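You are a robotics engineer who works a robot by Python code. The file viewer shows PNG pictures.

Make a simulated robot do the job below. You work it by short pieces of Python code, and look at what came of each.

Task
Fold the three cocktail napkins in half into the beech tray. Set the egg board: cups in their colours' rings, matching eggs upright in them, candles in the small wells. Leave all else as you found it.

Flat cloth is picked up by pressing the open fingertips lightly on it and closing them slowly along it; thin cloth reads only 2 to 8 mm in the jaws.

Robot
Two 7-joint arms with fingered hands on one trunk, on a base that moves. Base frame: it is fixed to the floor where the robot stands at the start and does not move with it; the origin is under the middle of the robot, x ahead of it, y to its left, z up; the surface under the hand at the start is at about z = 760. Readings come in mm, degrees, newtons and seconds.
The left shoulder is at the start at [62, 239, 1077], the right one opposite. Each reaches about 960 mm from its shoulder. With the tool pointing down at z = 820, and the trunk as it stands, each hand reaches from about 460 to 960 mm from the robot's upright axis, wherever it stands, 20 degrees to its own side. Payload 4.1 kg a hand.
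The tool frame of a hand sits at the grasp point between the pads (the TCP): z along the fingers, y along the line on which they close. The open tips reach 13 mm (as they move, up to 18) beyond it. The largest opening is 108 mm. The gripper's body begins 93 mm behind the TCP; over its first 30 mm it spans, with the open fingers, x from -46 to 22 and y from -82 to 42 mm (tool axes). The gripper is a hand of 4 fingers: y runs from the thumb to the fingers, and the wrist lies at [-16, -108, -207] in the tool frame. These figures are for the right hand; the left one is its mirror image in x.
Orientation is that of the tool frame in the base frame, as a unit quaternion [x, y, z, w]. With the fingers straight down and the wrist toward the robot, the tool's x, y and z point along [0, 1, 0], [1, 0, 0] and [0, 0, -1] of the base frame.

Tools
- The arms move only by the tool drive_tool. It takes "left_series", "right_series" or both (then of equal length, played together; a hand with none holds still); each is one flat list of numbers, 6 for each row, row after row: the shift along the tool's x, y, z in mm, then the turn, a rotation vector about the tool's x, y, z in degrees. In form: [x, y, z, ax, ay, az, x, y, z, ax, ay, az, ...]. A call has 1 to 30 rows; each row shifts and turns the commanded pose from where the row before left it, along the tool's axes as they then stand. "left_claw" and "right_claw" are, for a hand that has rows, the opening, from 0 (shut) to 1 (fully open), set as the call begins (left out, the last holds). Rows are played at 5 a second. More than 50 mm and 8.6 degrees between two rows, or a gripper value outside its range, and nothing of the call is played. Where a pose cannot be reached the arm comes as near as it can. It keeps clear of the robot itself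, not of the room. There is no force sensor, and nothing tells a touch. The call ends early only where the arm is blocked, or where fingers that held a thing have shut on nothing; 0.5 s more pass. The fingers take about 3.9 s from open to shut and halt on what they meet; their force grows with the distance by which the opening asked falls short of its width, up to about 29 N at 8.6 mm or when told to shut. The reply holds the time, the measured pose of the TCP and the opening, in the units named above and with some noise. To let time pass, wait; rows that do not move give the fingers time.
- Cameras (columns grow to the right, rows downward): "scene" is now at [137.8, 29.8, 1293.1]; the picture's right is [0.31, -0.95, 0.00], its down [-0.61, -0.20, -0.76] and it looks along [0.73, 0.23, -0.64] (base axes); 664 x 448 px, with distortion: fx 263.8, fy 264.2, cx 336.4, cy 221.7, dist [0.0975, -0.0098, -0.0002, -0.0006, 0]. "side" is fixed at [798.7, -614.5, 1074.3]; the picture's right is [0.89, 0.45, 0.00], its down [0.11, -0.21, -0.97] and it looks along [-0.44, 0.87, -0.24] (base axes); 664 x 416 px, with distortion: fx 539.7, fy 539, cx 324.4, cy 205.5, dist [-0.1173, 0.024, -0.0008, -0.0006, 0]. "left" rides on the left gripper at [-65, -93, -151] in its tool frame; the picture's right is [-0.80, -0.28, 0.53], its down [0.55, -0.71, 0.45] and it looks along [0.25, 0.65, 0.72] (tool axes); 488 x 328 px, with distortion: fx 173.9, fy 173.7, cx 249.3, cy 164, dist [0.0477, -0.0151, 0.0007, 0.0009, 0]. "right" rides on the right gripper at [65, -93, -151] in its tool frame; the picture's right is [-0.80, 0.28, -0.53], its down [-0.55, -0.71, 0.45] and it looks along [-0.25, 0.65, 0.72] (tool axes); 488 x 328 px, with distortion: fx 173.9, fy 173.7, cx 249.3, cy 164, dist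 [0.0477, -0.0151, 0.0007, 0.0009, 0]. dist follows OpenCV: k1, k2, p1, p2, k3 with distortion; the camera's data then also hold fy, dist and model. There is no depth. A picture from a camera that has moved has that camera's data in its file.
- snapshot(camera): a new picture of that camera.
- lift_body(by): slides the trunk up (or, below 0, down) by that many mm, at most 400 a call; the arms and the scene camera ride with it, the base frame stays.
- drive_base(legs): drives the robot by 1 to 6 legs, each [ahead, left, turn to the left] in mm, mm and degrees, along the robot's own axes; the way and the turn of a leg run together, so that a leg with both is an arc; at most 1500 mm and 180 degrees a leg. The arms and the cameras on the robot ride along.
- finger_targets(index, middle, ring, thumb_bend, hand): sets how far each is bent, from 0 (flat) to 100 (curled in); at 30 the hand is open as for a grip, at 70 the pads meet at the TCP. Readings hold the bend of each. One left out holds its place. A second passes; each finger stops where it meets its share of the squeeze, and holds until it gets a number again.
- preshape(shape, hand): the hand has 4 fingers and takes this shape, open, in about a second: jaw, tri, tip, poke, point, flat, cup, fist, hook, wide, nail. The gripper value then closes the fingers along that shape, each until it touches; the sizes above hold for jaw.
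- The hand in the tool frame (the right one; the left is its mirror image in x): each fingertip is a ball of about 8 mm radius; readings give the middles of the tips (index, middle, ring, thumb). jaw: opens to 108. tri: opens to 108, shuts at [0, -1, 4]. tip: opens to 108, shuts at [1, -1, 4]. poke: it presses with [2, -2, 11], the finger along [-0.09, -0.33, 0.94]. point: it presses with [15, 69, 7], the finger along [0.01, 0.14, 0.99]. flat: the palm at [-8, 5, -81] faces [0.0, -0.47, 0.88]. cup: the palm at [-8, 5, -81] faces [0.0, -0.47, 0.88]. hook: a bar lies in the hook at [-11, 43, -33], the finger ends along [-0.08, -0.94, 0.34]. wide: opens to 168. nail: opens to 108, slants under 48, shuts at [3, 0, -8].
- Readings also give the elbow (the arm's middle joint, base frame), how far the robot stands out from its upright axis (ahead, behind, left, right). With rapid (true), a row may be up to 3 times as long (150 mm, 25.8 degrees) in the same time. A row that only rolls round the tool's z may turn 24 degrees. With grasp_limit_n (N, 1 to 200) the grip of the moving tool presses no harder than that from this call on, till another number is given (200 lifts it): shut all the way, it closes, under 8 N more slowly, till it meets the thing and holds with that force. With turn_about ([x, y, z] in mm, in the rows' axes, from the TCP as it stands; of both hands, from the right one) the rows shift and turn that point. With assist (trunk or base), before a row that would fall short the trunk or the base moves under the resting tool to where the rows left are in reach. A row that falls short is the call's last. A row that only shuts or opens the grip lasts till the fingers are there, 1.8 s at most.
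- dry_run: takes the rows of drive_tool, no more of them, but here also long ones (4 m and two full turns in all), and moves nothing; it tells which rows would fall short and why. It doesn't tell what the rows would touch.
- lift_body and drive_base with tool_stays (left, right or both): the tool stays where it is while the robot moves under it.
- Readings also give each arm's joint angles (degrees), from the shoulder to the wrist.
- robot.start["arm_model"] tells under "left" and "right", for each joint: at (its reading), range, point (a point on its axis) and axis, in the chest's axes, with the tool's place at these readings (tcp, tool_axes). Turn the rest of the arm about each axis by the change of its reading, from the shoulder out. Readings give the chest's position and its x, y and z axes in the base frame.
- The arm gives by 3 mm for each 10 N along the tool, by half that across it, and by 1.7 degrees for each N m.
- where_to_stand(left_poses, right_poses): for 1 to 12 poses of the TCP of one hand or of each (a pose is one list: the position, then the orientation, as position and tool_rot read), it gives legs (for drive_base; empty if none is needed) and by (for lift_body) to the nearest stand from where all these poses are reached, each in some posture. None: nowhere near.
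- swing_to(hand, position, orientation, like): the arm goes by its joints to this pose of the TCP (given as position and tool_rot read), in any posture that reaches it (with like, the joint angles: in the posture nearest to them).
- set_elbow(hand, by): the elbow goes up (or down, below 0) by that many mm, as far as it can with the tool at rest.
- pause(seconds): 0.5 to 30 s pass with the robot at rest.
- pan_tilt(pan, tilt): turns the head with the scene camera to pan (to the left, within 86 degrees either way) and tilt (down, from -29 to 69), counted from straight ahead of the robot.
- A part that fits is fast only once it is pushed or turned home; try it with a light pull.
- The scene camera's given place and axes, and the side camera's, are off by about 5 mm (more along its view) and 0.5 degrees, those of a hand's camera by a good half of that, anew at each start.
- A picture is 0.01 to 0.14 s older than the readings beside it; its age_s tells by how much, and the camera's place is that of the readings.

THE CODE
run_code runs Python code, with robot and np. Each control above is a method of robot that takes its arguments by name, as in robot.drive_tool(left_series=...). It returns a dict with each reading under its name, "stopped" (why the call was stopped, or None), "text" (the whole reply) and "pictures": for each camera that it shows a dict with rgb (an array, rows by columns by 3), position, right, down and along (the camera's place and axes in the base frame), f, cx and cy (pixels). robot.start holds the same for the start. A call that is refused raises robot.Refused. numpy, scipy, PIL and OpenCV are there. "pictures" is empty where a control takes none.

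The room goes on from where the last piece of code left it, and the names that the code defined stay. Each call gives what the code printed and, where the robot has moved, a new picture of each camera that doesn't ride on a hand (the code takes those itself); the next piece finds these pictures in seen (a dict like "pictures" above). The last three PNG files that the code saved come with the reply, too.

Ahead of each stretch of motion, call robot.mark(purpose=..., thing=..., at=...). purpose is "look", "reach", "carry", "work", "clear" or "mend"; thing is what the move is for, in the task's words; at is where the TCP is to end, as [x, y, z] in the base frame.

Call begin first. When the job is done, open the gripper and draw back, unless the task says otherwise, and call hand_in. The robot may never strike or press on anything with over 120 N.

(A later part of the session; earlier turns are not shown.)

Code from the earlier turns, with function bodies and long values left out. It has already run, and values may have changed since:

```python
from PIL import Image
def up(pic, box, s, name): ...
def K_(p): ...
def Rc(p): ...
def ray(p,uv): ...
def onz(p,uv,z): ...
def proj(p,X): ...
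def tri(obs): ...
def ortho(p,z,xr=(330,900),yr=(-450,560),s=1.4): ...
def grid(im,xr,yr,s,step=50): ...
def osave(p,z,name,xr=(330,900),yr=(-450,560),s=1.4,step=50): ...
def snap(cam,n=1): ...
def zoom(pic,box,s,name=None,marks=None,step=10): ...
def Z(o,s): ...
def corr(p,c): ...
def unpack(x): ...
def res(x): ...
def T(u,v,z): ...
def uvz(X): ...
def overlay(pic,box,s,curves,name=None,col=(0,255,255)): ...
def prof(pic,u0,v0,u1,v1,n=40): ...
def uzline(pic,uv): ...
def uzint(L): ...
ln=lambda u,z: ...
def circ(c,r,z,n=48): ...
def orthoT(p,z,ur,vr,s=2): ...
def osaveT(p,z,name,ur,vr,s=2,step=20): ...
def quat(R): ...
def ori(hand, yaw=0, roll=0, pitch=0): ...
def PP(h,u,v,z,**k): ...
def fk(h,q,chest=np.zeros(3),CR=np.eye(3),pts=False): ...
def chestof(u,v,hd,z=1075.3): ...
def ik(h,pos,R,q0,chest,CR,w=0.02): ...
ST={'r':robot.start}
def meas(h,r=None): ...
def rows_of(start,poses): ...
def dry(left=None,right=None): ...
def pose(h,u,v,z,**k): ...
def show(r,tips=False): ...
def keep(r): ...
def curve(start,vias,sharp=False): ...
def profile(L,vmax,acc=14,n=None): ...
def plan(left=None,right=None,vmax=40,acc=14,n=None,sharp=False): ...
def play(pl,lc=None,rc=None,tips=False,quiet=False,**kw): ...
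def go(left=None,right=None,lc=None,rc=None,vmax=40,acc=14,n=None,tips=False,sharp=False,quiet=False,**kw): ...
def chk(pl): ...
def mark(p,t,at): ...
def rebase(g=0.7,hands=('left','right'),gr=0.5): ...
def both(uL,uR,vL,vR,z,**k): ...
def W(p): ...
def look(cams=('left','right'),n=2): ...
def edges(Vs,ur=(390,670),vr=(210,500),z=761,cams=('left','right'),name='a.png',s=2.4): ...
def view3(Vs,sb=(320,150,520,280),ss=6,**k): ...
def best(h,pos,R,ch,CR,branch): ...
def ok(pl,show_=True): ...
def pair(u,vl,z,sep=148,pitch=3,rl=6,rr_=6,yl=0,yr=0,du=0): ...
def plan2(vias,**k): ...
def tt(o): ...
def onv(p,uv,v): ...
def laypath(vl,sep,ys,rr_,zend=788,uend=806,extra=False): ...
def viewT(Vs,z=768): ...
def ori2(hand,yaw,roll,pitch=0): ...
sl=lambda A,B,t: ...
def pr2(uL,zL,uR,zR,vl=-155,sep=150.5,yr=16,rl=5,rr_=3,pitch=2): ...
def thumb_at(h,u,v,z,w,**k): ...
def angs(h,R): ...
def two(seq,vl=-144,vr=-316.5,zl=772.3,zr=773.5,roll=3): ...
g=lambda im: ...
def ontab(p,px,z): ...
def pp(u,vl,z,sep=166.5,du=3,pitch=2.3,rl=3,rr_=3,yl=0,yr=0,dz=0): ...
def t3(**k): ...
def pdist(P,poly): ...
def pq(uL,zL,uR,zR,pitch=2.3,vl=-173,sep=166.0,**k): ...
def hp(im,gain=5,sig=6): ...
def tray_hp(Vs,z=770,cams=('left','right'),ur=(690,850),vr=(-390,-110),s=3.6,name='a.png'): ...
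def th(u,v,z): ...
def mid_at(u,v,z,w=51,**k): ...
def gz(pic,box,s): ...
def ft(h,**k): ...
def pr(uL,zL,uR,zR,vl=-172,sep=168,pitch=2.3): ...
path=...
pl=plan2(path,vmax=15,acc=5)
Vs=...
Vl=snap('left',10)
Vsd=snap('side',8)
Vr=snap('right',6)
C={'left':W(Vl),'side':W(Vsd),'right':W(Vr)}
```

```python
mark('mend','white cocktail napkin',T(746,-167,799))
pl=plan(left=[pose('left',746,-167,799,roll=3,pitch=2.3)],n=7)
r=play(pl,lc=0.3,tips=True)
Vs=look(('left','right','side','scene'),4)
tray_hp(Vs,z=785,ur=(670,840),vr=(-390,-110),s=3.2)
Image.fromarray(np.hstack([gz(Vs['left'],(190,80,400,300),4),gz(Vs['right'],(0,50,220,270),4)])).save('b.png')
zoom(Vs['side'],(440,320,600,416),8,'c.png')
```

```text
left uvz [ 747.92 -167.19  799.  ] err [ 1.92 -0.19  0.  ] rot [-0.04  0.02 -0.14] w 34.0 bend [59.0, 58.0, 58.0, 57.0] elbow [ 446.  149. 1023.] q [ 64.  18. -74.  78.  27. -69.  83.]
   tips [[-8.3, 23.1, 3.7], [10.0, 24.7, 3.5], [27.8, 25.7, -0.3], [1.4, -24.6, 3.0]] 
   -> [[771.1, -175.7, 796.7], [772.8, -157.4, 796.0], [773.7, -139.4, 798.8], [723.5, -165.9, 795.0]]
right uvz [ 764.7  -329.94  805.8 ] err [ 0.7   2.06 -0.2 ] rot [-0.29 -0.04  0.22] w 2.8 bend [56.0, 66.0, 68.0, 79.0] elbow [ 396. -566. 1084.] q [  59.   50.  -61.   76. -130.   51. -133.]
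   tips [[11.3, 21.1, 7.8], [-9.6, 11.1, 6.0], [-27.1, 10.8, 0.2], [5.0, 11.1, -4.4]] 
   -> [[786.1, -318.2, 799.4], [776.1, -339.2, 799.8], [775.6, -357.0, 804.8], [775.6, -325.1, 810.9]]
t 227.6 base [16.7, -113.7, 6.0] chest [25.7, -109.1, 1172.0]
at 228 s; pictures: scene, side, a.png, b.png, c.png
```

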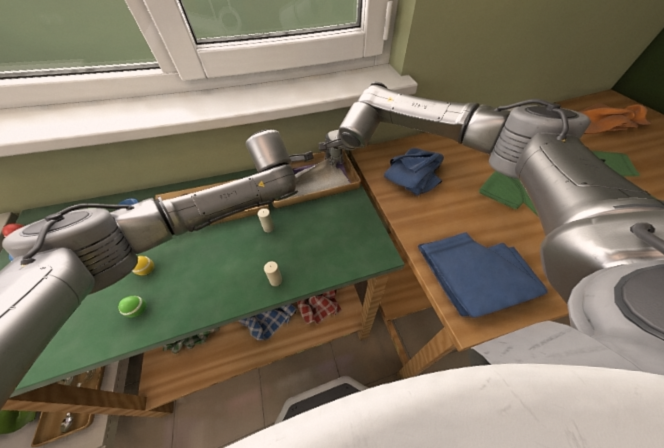

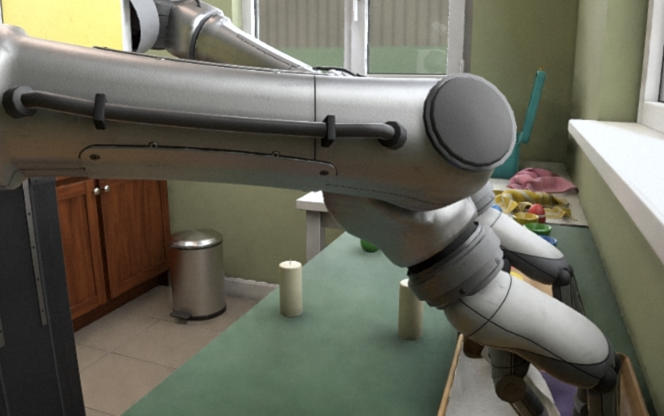

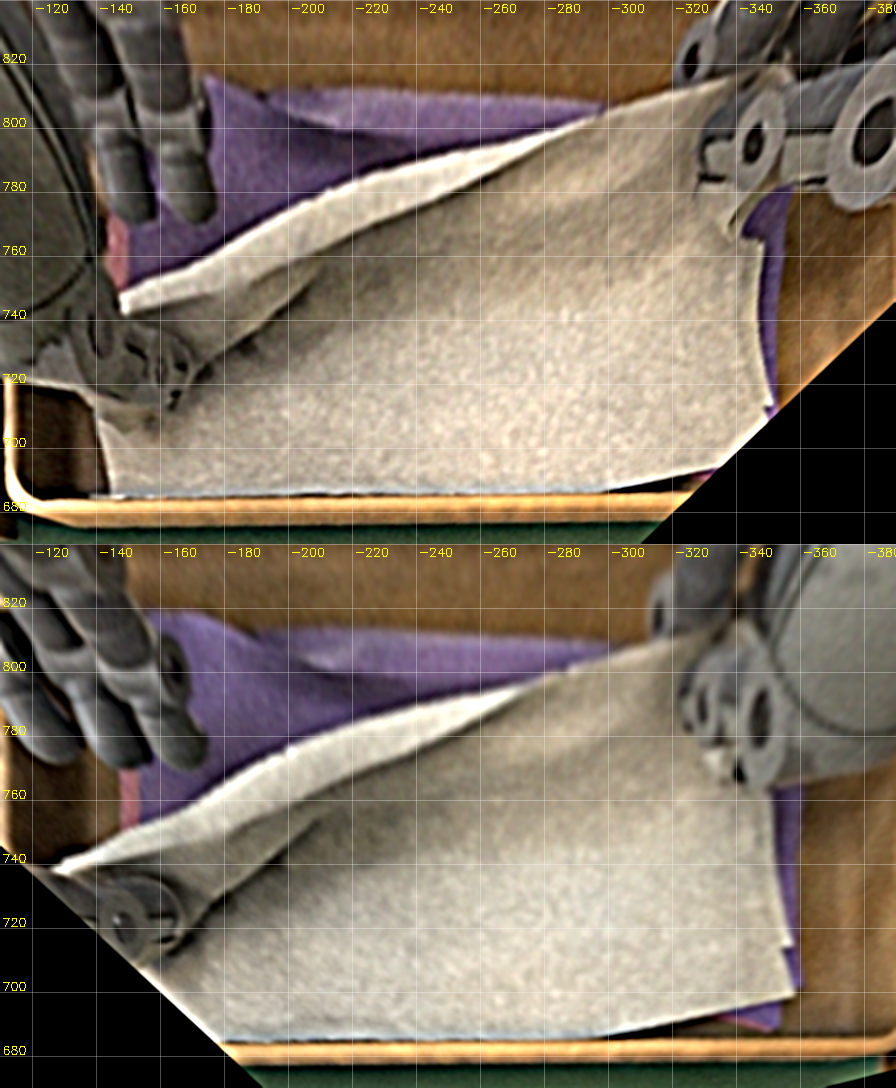

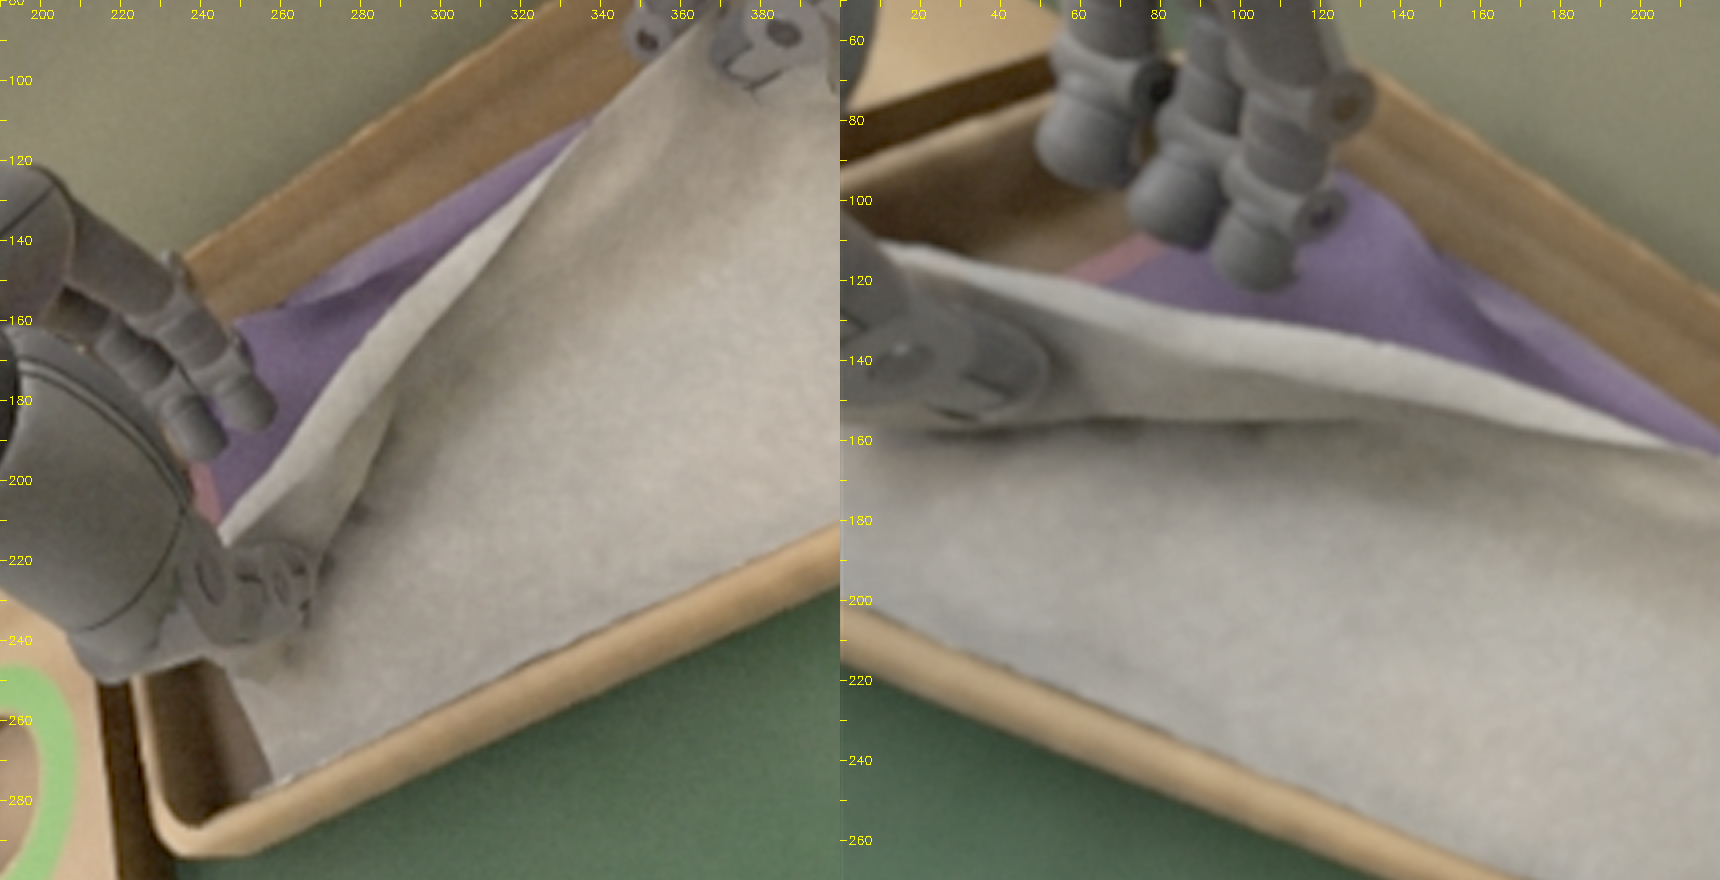

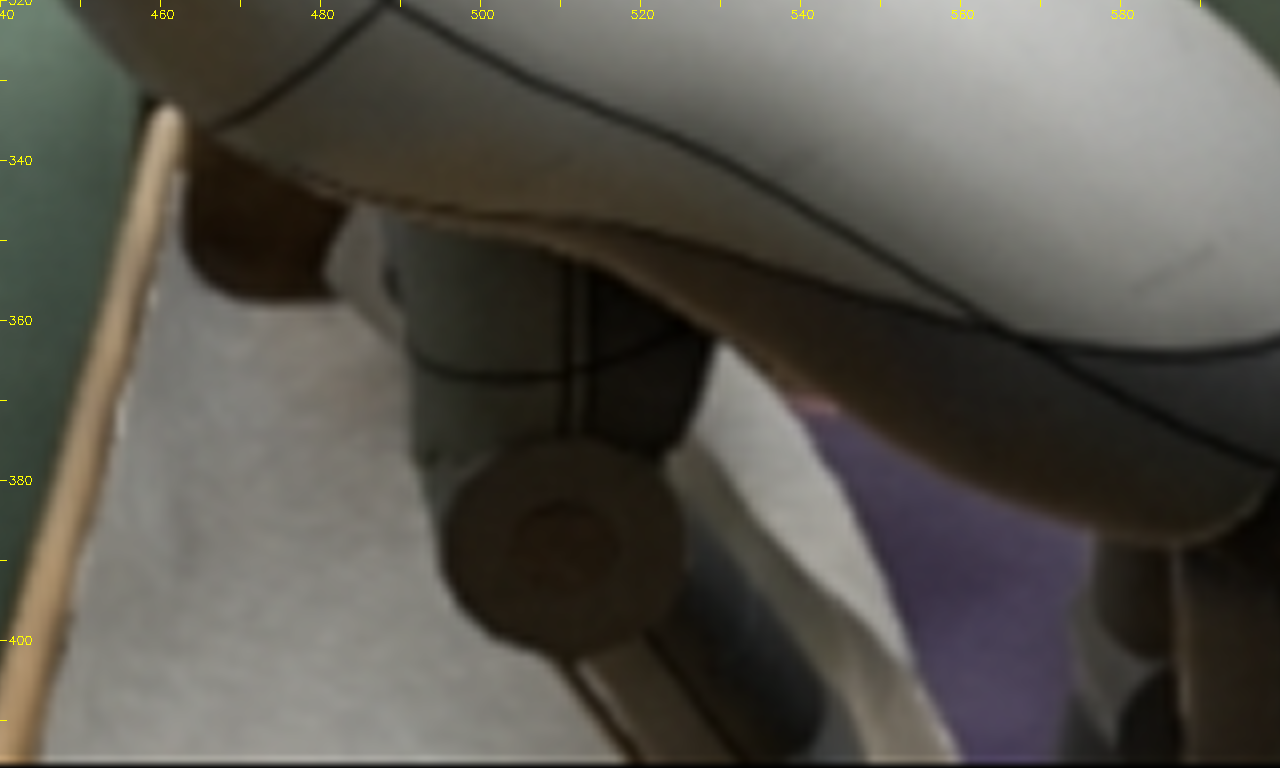

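```python
mark('mend','white cocktail napkin',T(682,-172,806))
pl=plan(left=[pose('left',744,-167,818,roll=2,pitch=4),pose('left',712,-170,824,roll=1,pitch=10),pose('left',682,-172,808,roll=0,pitch=15)],vmax=14,acc=5)
print(len(pl['left']),ok(pl))
r=play({'left':pl['left'][:3]},quiet=True)
r=play({'left':pl['left'][3:]},lc=0.18,tips=True)
Vs=look(('left','right','side','scene'),5)
tray_hp(Vs,z=785,ur=(650,840),vr=(-390,-110),s=3.0)
Image.fromarray(np.hstack([gz(Vs['left'],(200,90,380,270),5),gz(Vs['right'],(0,80,180,260),5)])).save('b.png')
zoom(Vs['side'],(410,300,570,416),8,'c.png')
```

```text
9 True
left uvz [ 684.04 -172.25  807.5 ] err [ 2.04 -0.25 -0.5 ] rot [-0.17 -0.13  0.19] w 19.2 bend [64.0, 62.0, 63.0, 63.0] elbow [428. 171. 993.] q [ 59.  20. -80.  93.   7. -81.  94.]
   tips [[-7.8, 16.4, 3.9], [10.3, 17.2, 5.3], [27.5, 18.1, -0.2], [-0.2, -17.6, 2.9]] 
   -> [[700.9, -180.0, 808.0], [702.0, -161.9, 806.8], [701.4, -144.7, 812.3], [667.8, -172.5, 800.1]]
right uvz [ 764.7  -329.94  805.8 ] err [ 0.7   2.06 -0.2 ] rot [-0.29 -0.04  0.22] w 2.8 bend [56.0, 66.0, 68.0, 79.0] elbow [ 396. -566. 1083.] q [  59.   50.  -61.   76. -129.   51. -133.]
   tips [[11.3, 21.1, 7.8], [-9.6, 11.1, 6.0], [-27.1, 10.8, 0.2], [5.0, 11.1, -4.4]] 
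   -> [[786.1, -318.2, 799.4], [776.1, -339.2, 799.8], [775.6, -357.0, 804.8], [775.6, -325.1, 810.9]]
t 230.3 base [16.7, -113.7, 6.0] chest [25.4, -109.1, 1171.7]
at 230 s; pictures: scene, side, a.png, b.png, c.png
```

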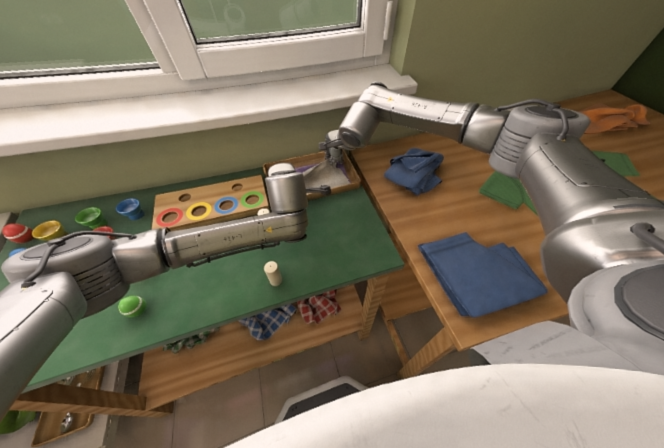

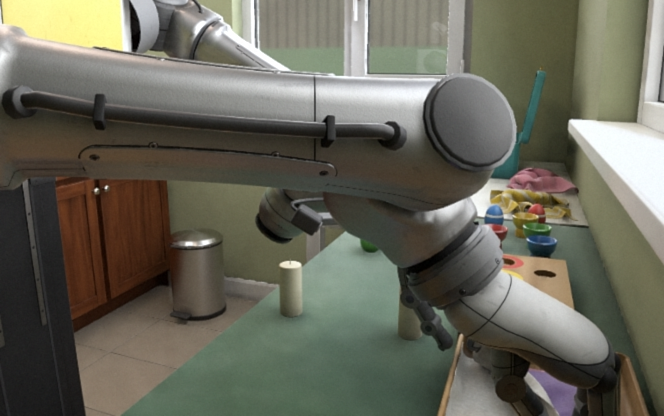

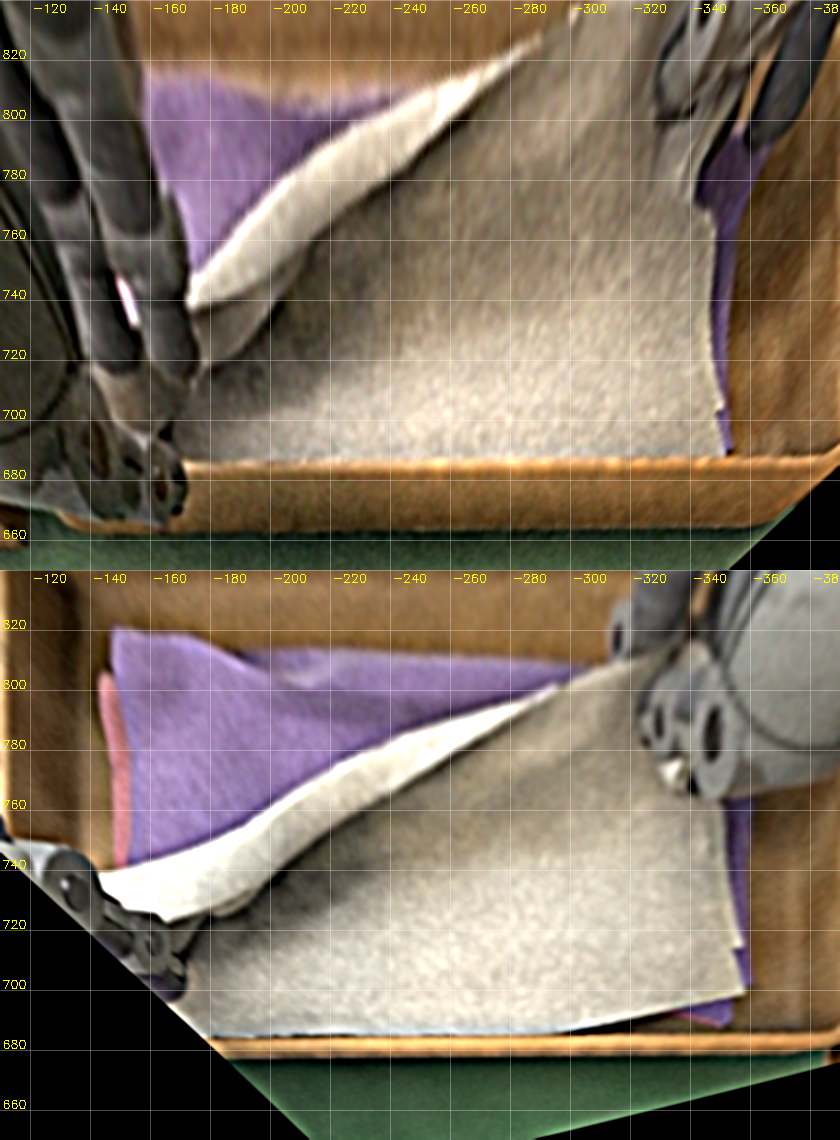

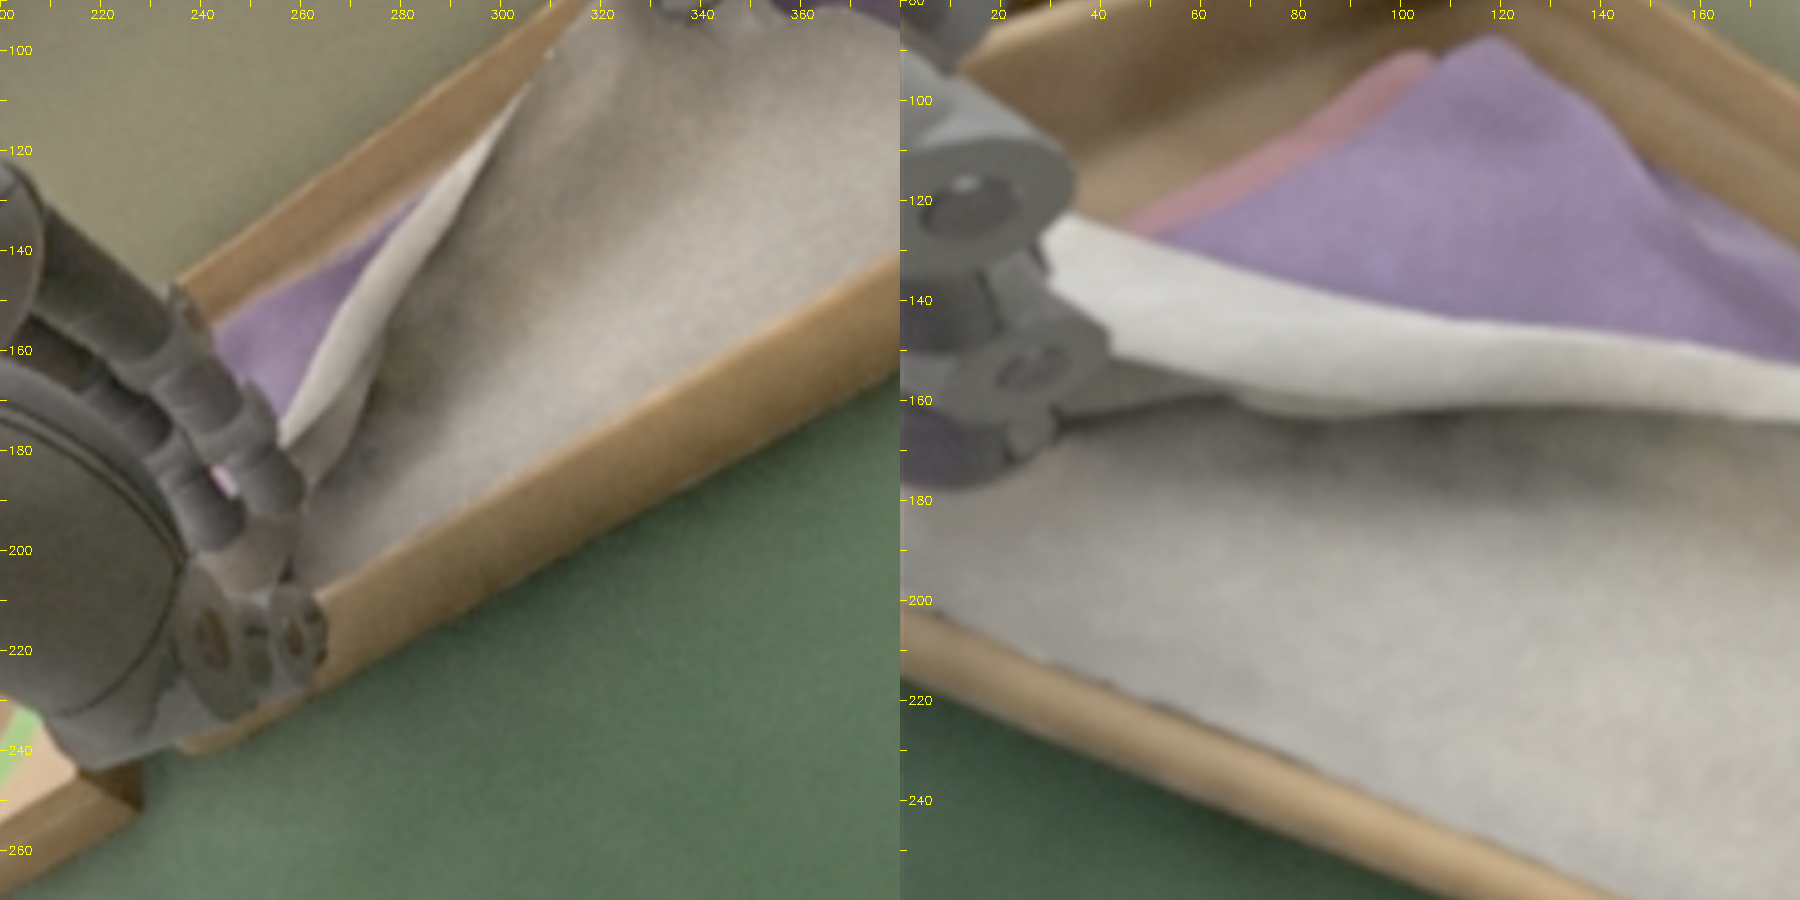

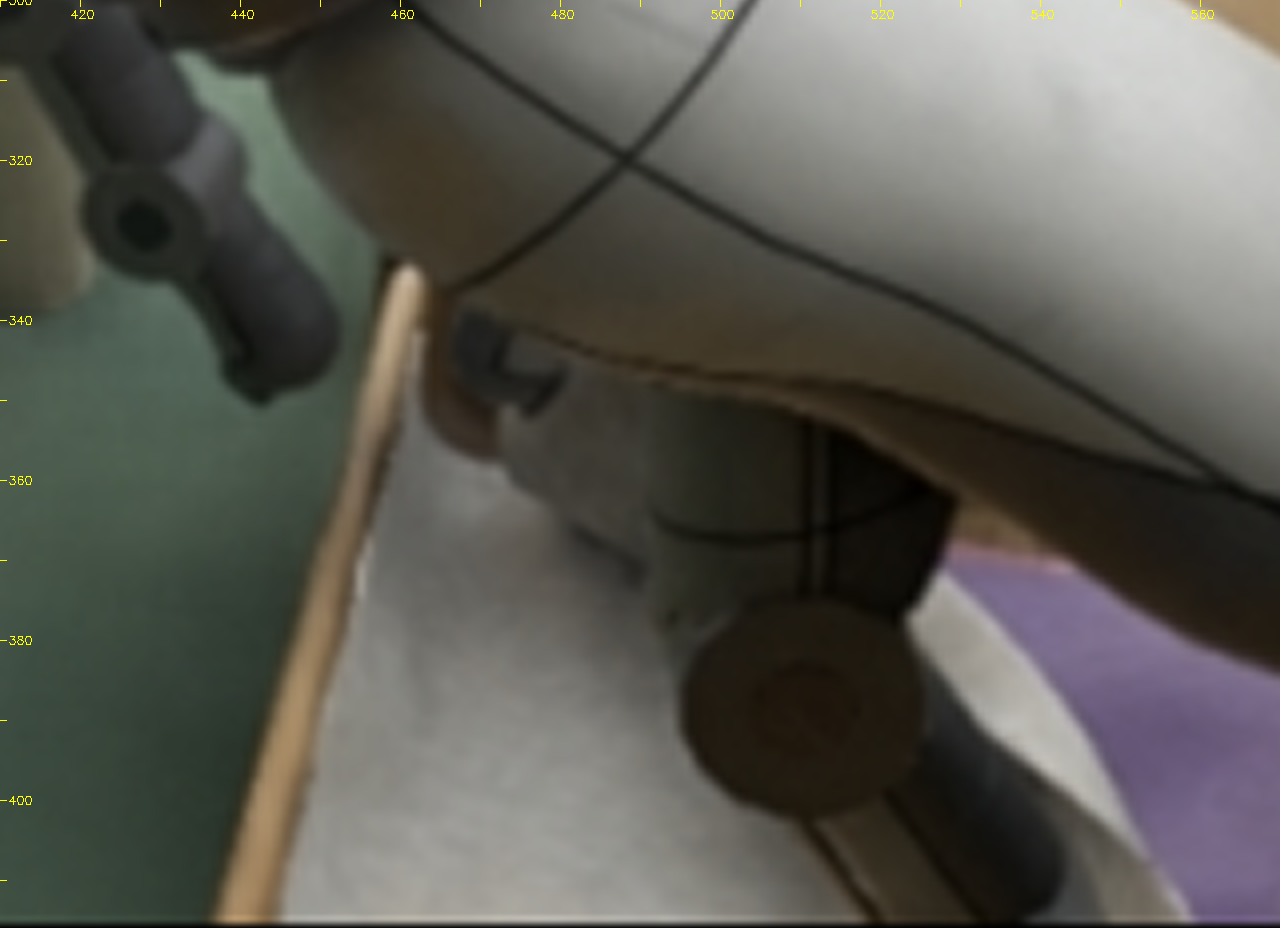

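```python
C={c:W(Vs[c]) for c in Vs}
from PIL import ImageDraw
def draw(c,box,s,lines=(),balls=()):
    im=Image.fromarray(g(zoom(Vs[c],box,s,step=0))); d=ImageDraw.Draw(im)
    f=lambda P:[((x-box[0]+.5)*s,(y-box[1]+.5)*s) for x,y in np.atleast_2d(proj(C[c],np.array(P)))]
    for P,col in lines: d.line(f(P),fill=col,width=1)
    for p,rad in balls:
        (x,y),=f([p]); (x2,y2),=f([p+rad*np.array(C[c]['right'])]); q=np.hypot(x2-x,y2-y); d.ellipse((x-q,y-q,x+q,y+q),outline=(0,255,255))
    return np.array(im)
p,R=meas('left'); tips=np.array(ST['r']['left_fingertips'])@R.T+p
ln=[([T(684,v,789) for v in range(-125,-380,-10)],(255,0,0)),([T(680,v,789) for v in range(-125,-380,-10)],(0,0,255))]
bl=[(t,8) for t in tips]
Image.fromarray(draw('side',(425,320,495,400),12,ln,bl)).save('c.png')
Image.fromarray(np.hstack([draw('left',(225,160,325,240),9,ln,bl),draw('right',(0,160,100,240),9,ln,bl)])).save('b.png')
```

```text
at 230 s; pictures: c.png, b.png
```

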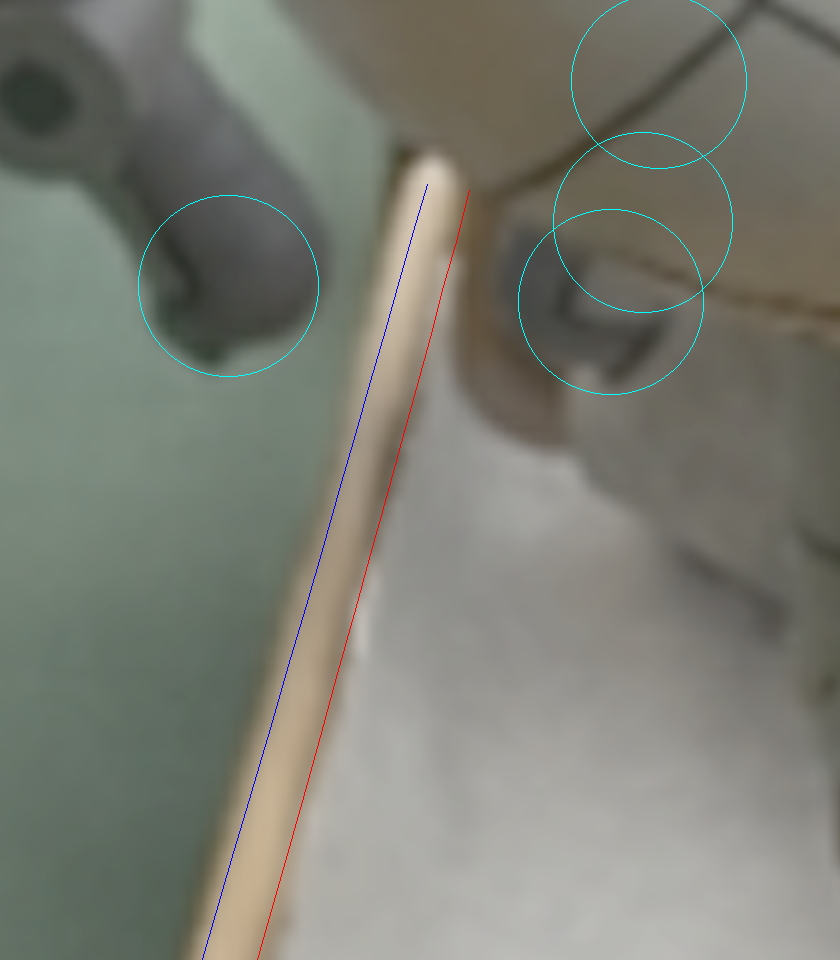

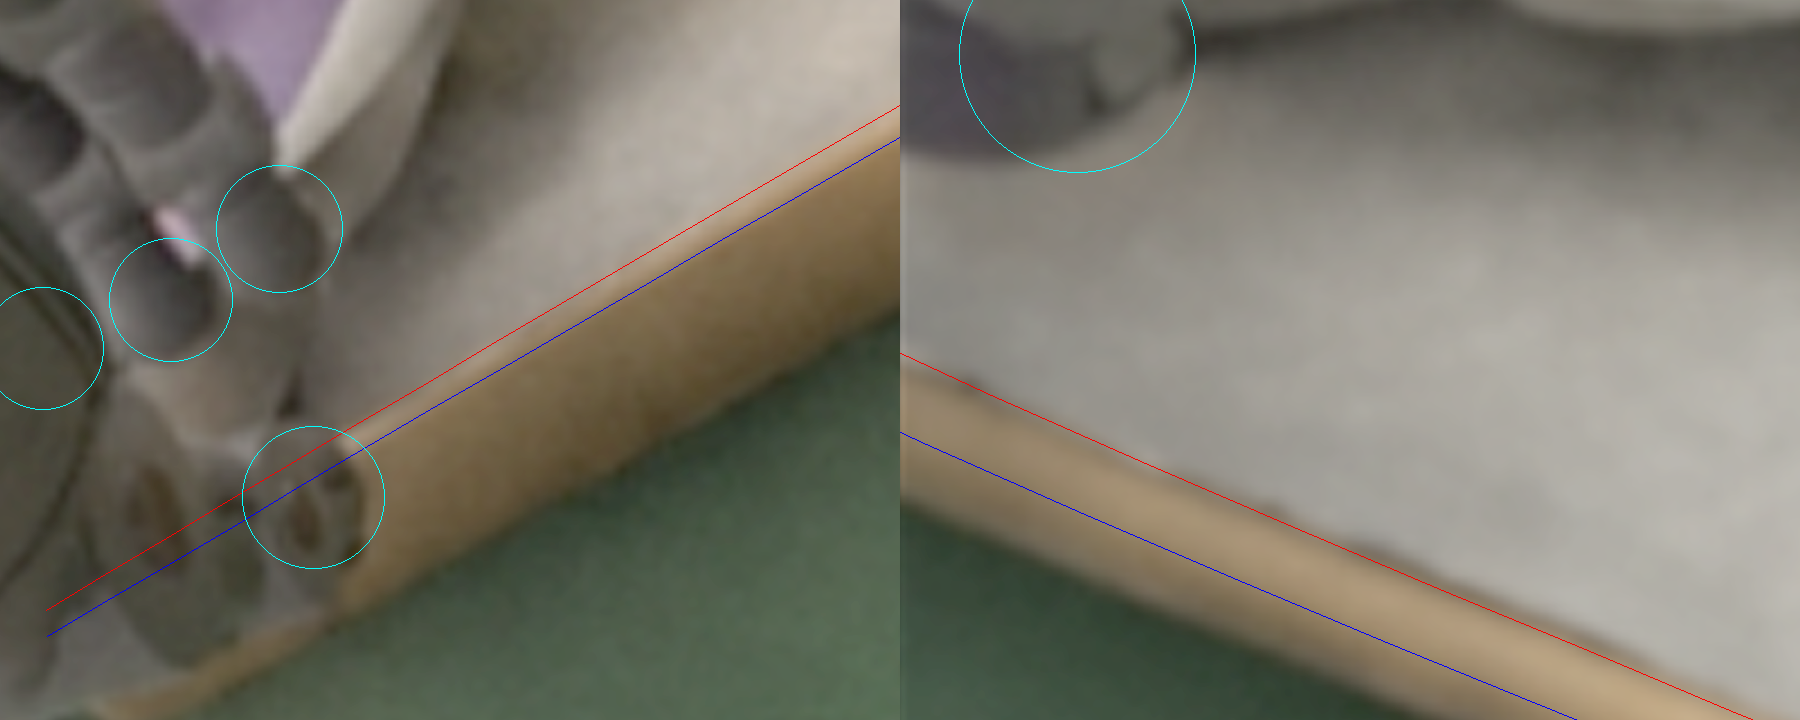

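```python
def fpose(u,z,v=-183,pitch=15,w=19.2,yaw=0):
    R=ori('left',roll=0,pitch=pitch,yaw=yaw)
    return (T(u-2.0,v,z+0.5)-R@np.array([0,w/2+7.3,4.5]),R)
pts=[(699,800,-179),(698,791,-182),(697,785,-183),(695.5,783,-183),(693.5,783,-183),(693.2,783.3,-183)]
mark('mend','white cocktail napkin',fpose(693.2,783.3)[0])
r=play({'left':[fpose(*p) for p in pts]},tips=True)
Vs=look(('left','right','side'),4); C={c:W(Vs[c]) for c in Vs}
p,R=meas('left'); tips=np.array(ST['r']['left_fingertips'])@R.T+p; bl=[(t,8) for t in tips]
Image.fromarray(draw('side',(425,320,505,400),12,ln,bl)).save('c.png')
Image.fromarray(np.hstack([draw('left',(225,150,325,240),9,ln,()),draw('right',(0,140,100,230),9,ln,())])).save('b.png')
```

```text
left uvz [ 675.53 -183.42  783.9 ] err [ 1.82 -0.42  0.13] rot [-0.16  0.03  0.19] w 19.2 bend [63.0, 63.0, 63.0, 63.0] elbow [423. 160. 982.] q [ 58.  18. -82.  91.   6. -80.  96.]
   tips [[-7.5, 17.0, 3.7], [9.5, 17.7, 5.2], [27.5, 18.1, -0.2], [1.4, -17.9, 3.3]] 
   -> [[692.9, -190.9, 784.7], [693.9, -173.9, 783.4], [692.9, -155.8, 788.7], [659.1, -182.1, 776.1]]
right uvz [ 764.71 -329.84  805.8 ] err [ 0.71  2.16 -0.2 ] rot [-0.29 -0.04  0.22] w 2.8 bend [56.0, 66.0, 68.0, 79.0] elbow [ 396. -566. 1083.] q [  59.   50.  -61.   76. -129.   51. -133.]
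   tips [[11.3, 21.1, 7.8], [-9.6, 11.1, 6.0], [-27.1, 10.8, 0.2], [5.0, 11.1, -4.4]] 
   -> [[786.1, -318.1, 799.4], [776.1, -339.1, 799.8], [775.6, -356.9, 804.8], [775.6, -325.0, 810.9]]
t 231.9 base [16.7, -113.7, 6.0] chest [25.3, -109.1, 1171.3]
at 232 s; pictures: scene, side, c.png, b.png
```

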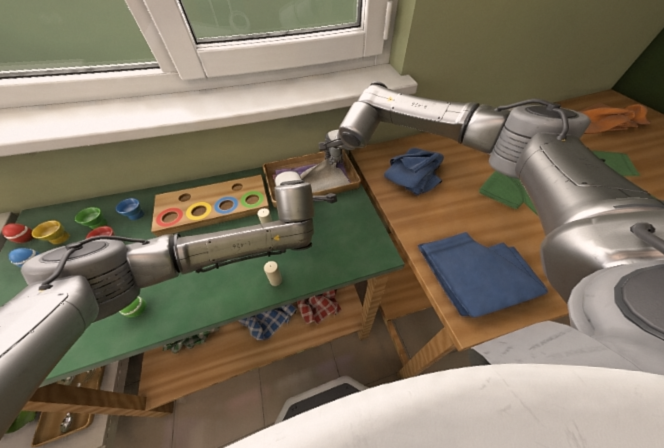

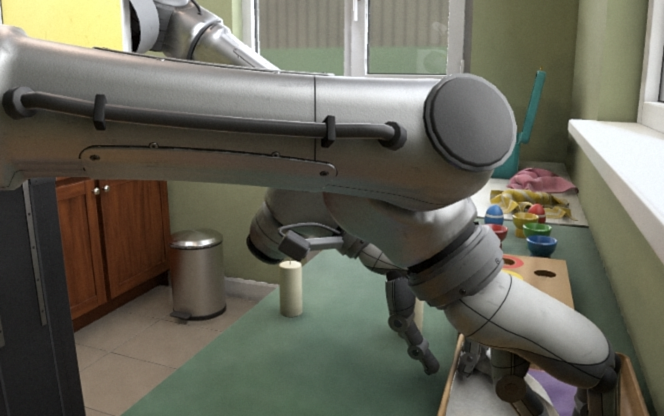

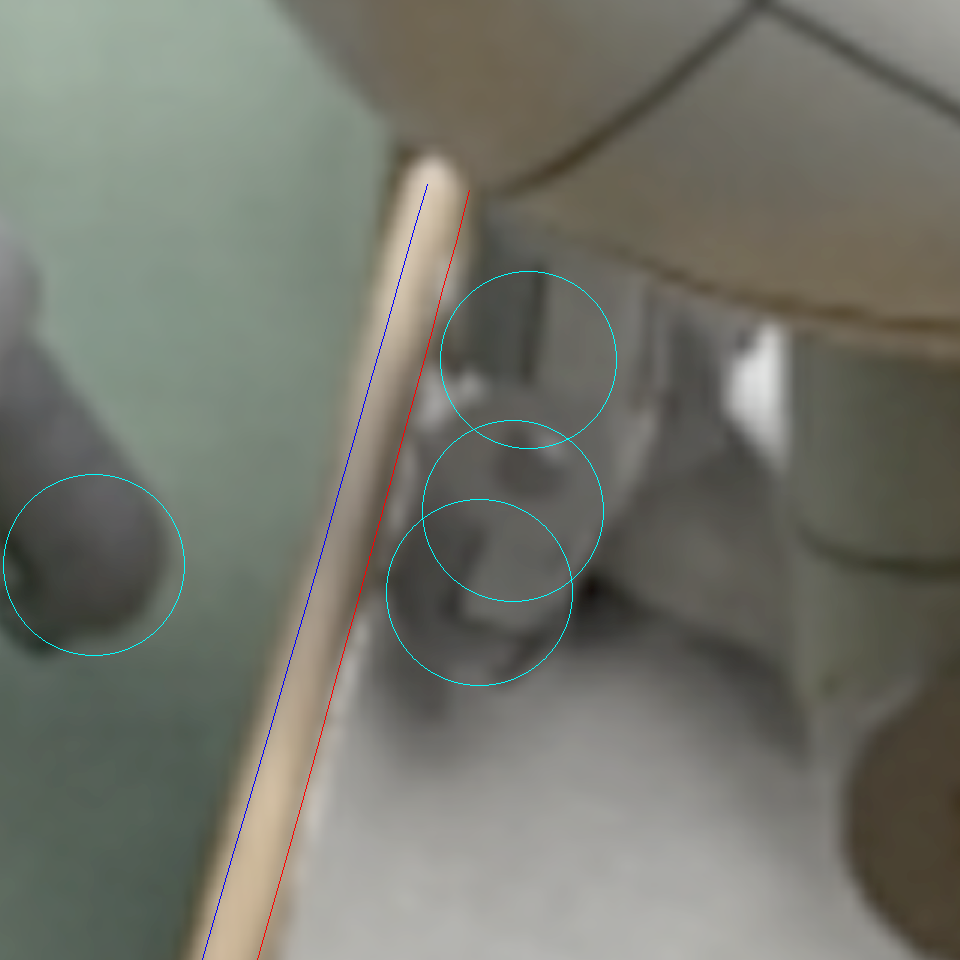

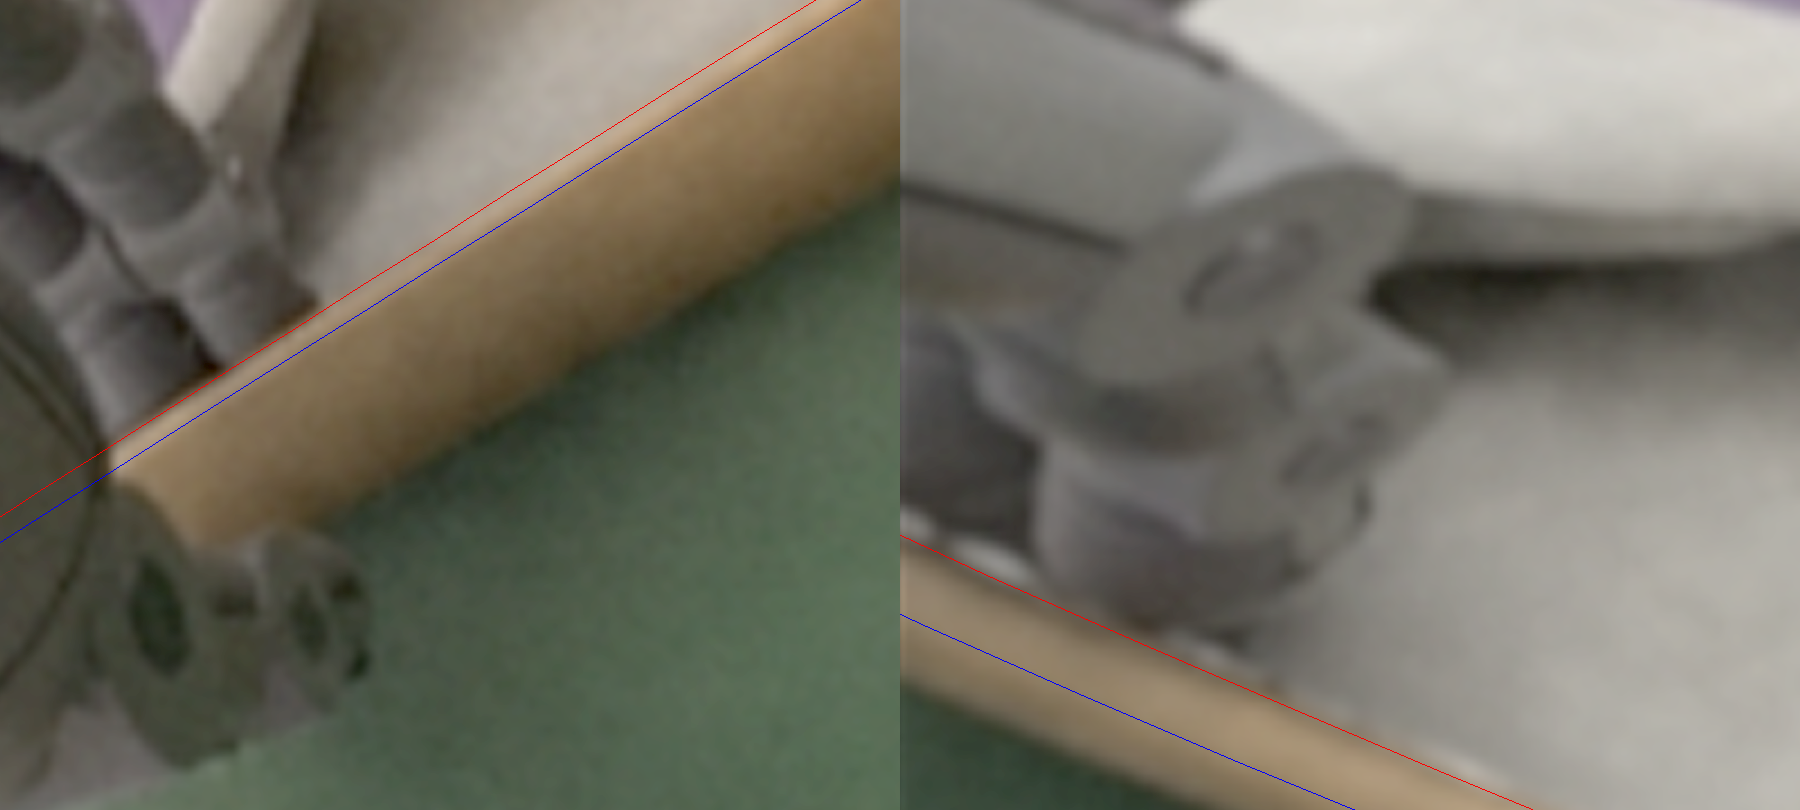

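```python
pts=[(693.2,781.5),(692.2,781.5),(691.8,783),(691.3,786),(690.9,788.8),(690,792),(688.2,794.5),(686,796)]
mark('mend','white cocktail napkin',fpose(686,796)[0])
r=play({'left':[fpose(*p) for p in pts]},tips=True)
Vs=look(('left','right','side'),4); C={c:W(Vs[c]) for c in Vs}
p,R=meas('left'); tips=np.array(ST['r']['left_fingertips'])@R.T+p; bl=[(t,8) for t in tips]
Image.fromarray(draw('side',(415,320,505,400),12,ln,())).save('c.png')
Image.fromarray(np.hstack([draw('left',(225,150,325,240),9,ln,()),draw('right',(0,140,100,230),9,ln,())])).save('b.png')
```

```text
left uvz [ 668.06 -182.73  797.  ] err [1.55 0.27 0.53] rot [-0.17 -0.13  0.19] w 20.8 bend [63.0, 63.0, 63.0, 63.0] elbow [424. 164. 984.] q [ 58.  18. -81.  94.   6. -83.  95.]
   tips [[-9.0, 15.8, 4.3], [9.9, 16.8, 4.4], [27.5, 18.1, -0.2], [1.4, -17.9, 3.3]] 
   -> [[684.5, -191.7, 797.0], [685.4, -172.8, 797.1], [685.4, -155.2, 801.8], [651.6, -181.4, 789.1]]
right uvz [ 764.6  -329.93  805.8 ] err [ 0.6   2.07 -0.2 ] rot [-0.29 -0.04  0.22] w 2.8 bend [56.0, 66.0, 68.0, 79.0] elbow [ 396. -566. 1083.] q [  59.   50.  -61.   76. -129.   51. -133.]
   tips [[11.3, 21.1, 7.8], [-9.6, 11.1, 6.0], [-27.1, 10.8, 0.2], [5.0, 11.1, -4.4]] 
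   -> [[786.0, -318.2, 799.4], [776.0, -339.2, 799.8], [775.5, -357.0, 804.8], [775.5, -325.1, 810.9]]
t 233.9 base [16.7, -113.7, 6.0] chest [25.1, -109.1, 1171.3]
at 234 s; pictures: scene, side, c.png, b.png
```

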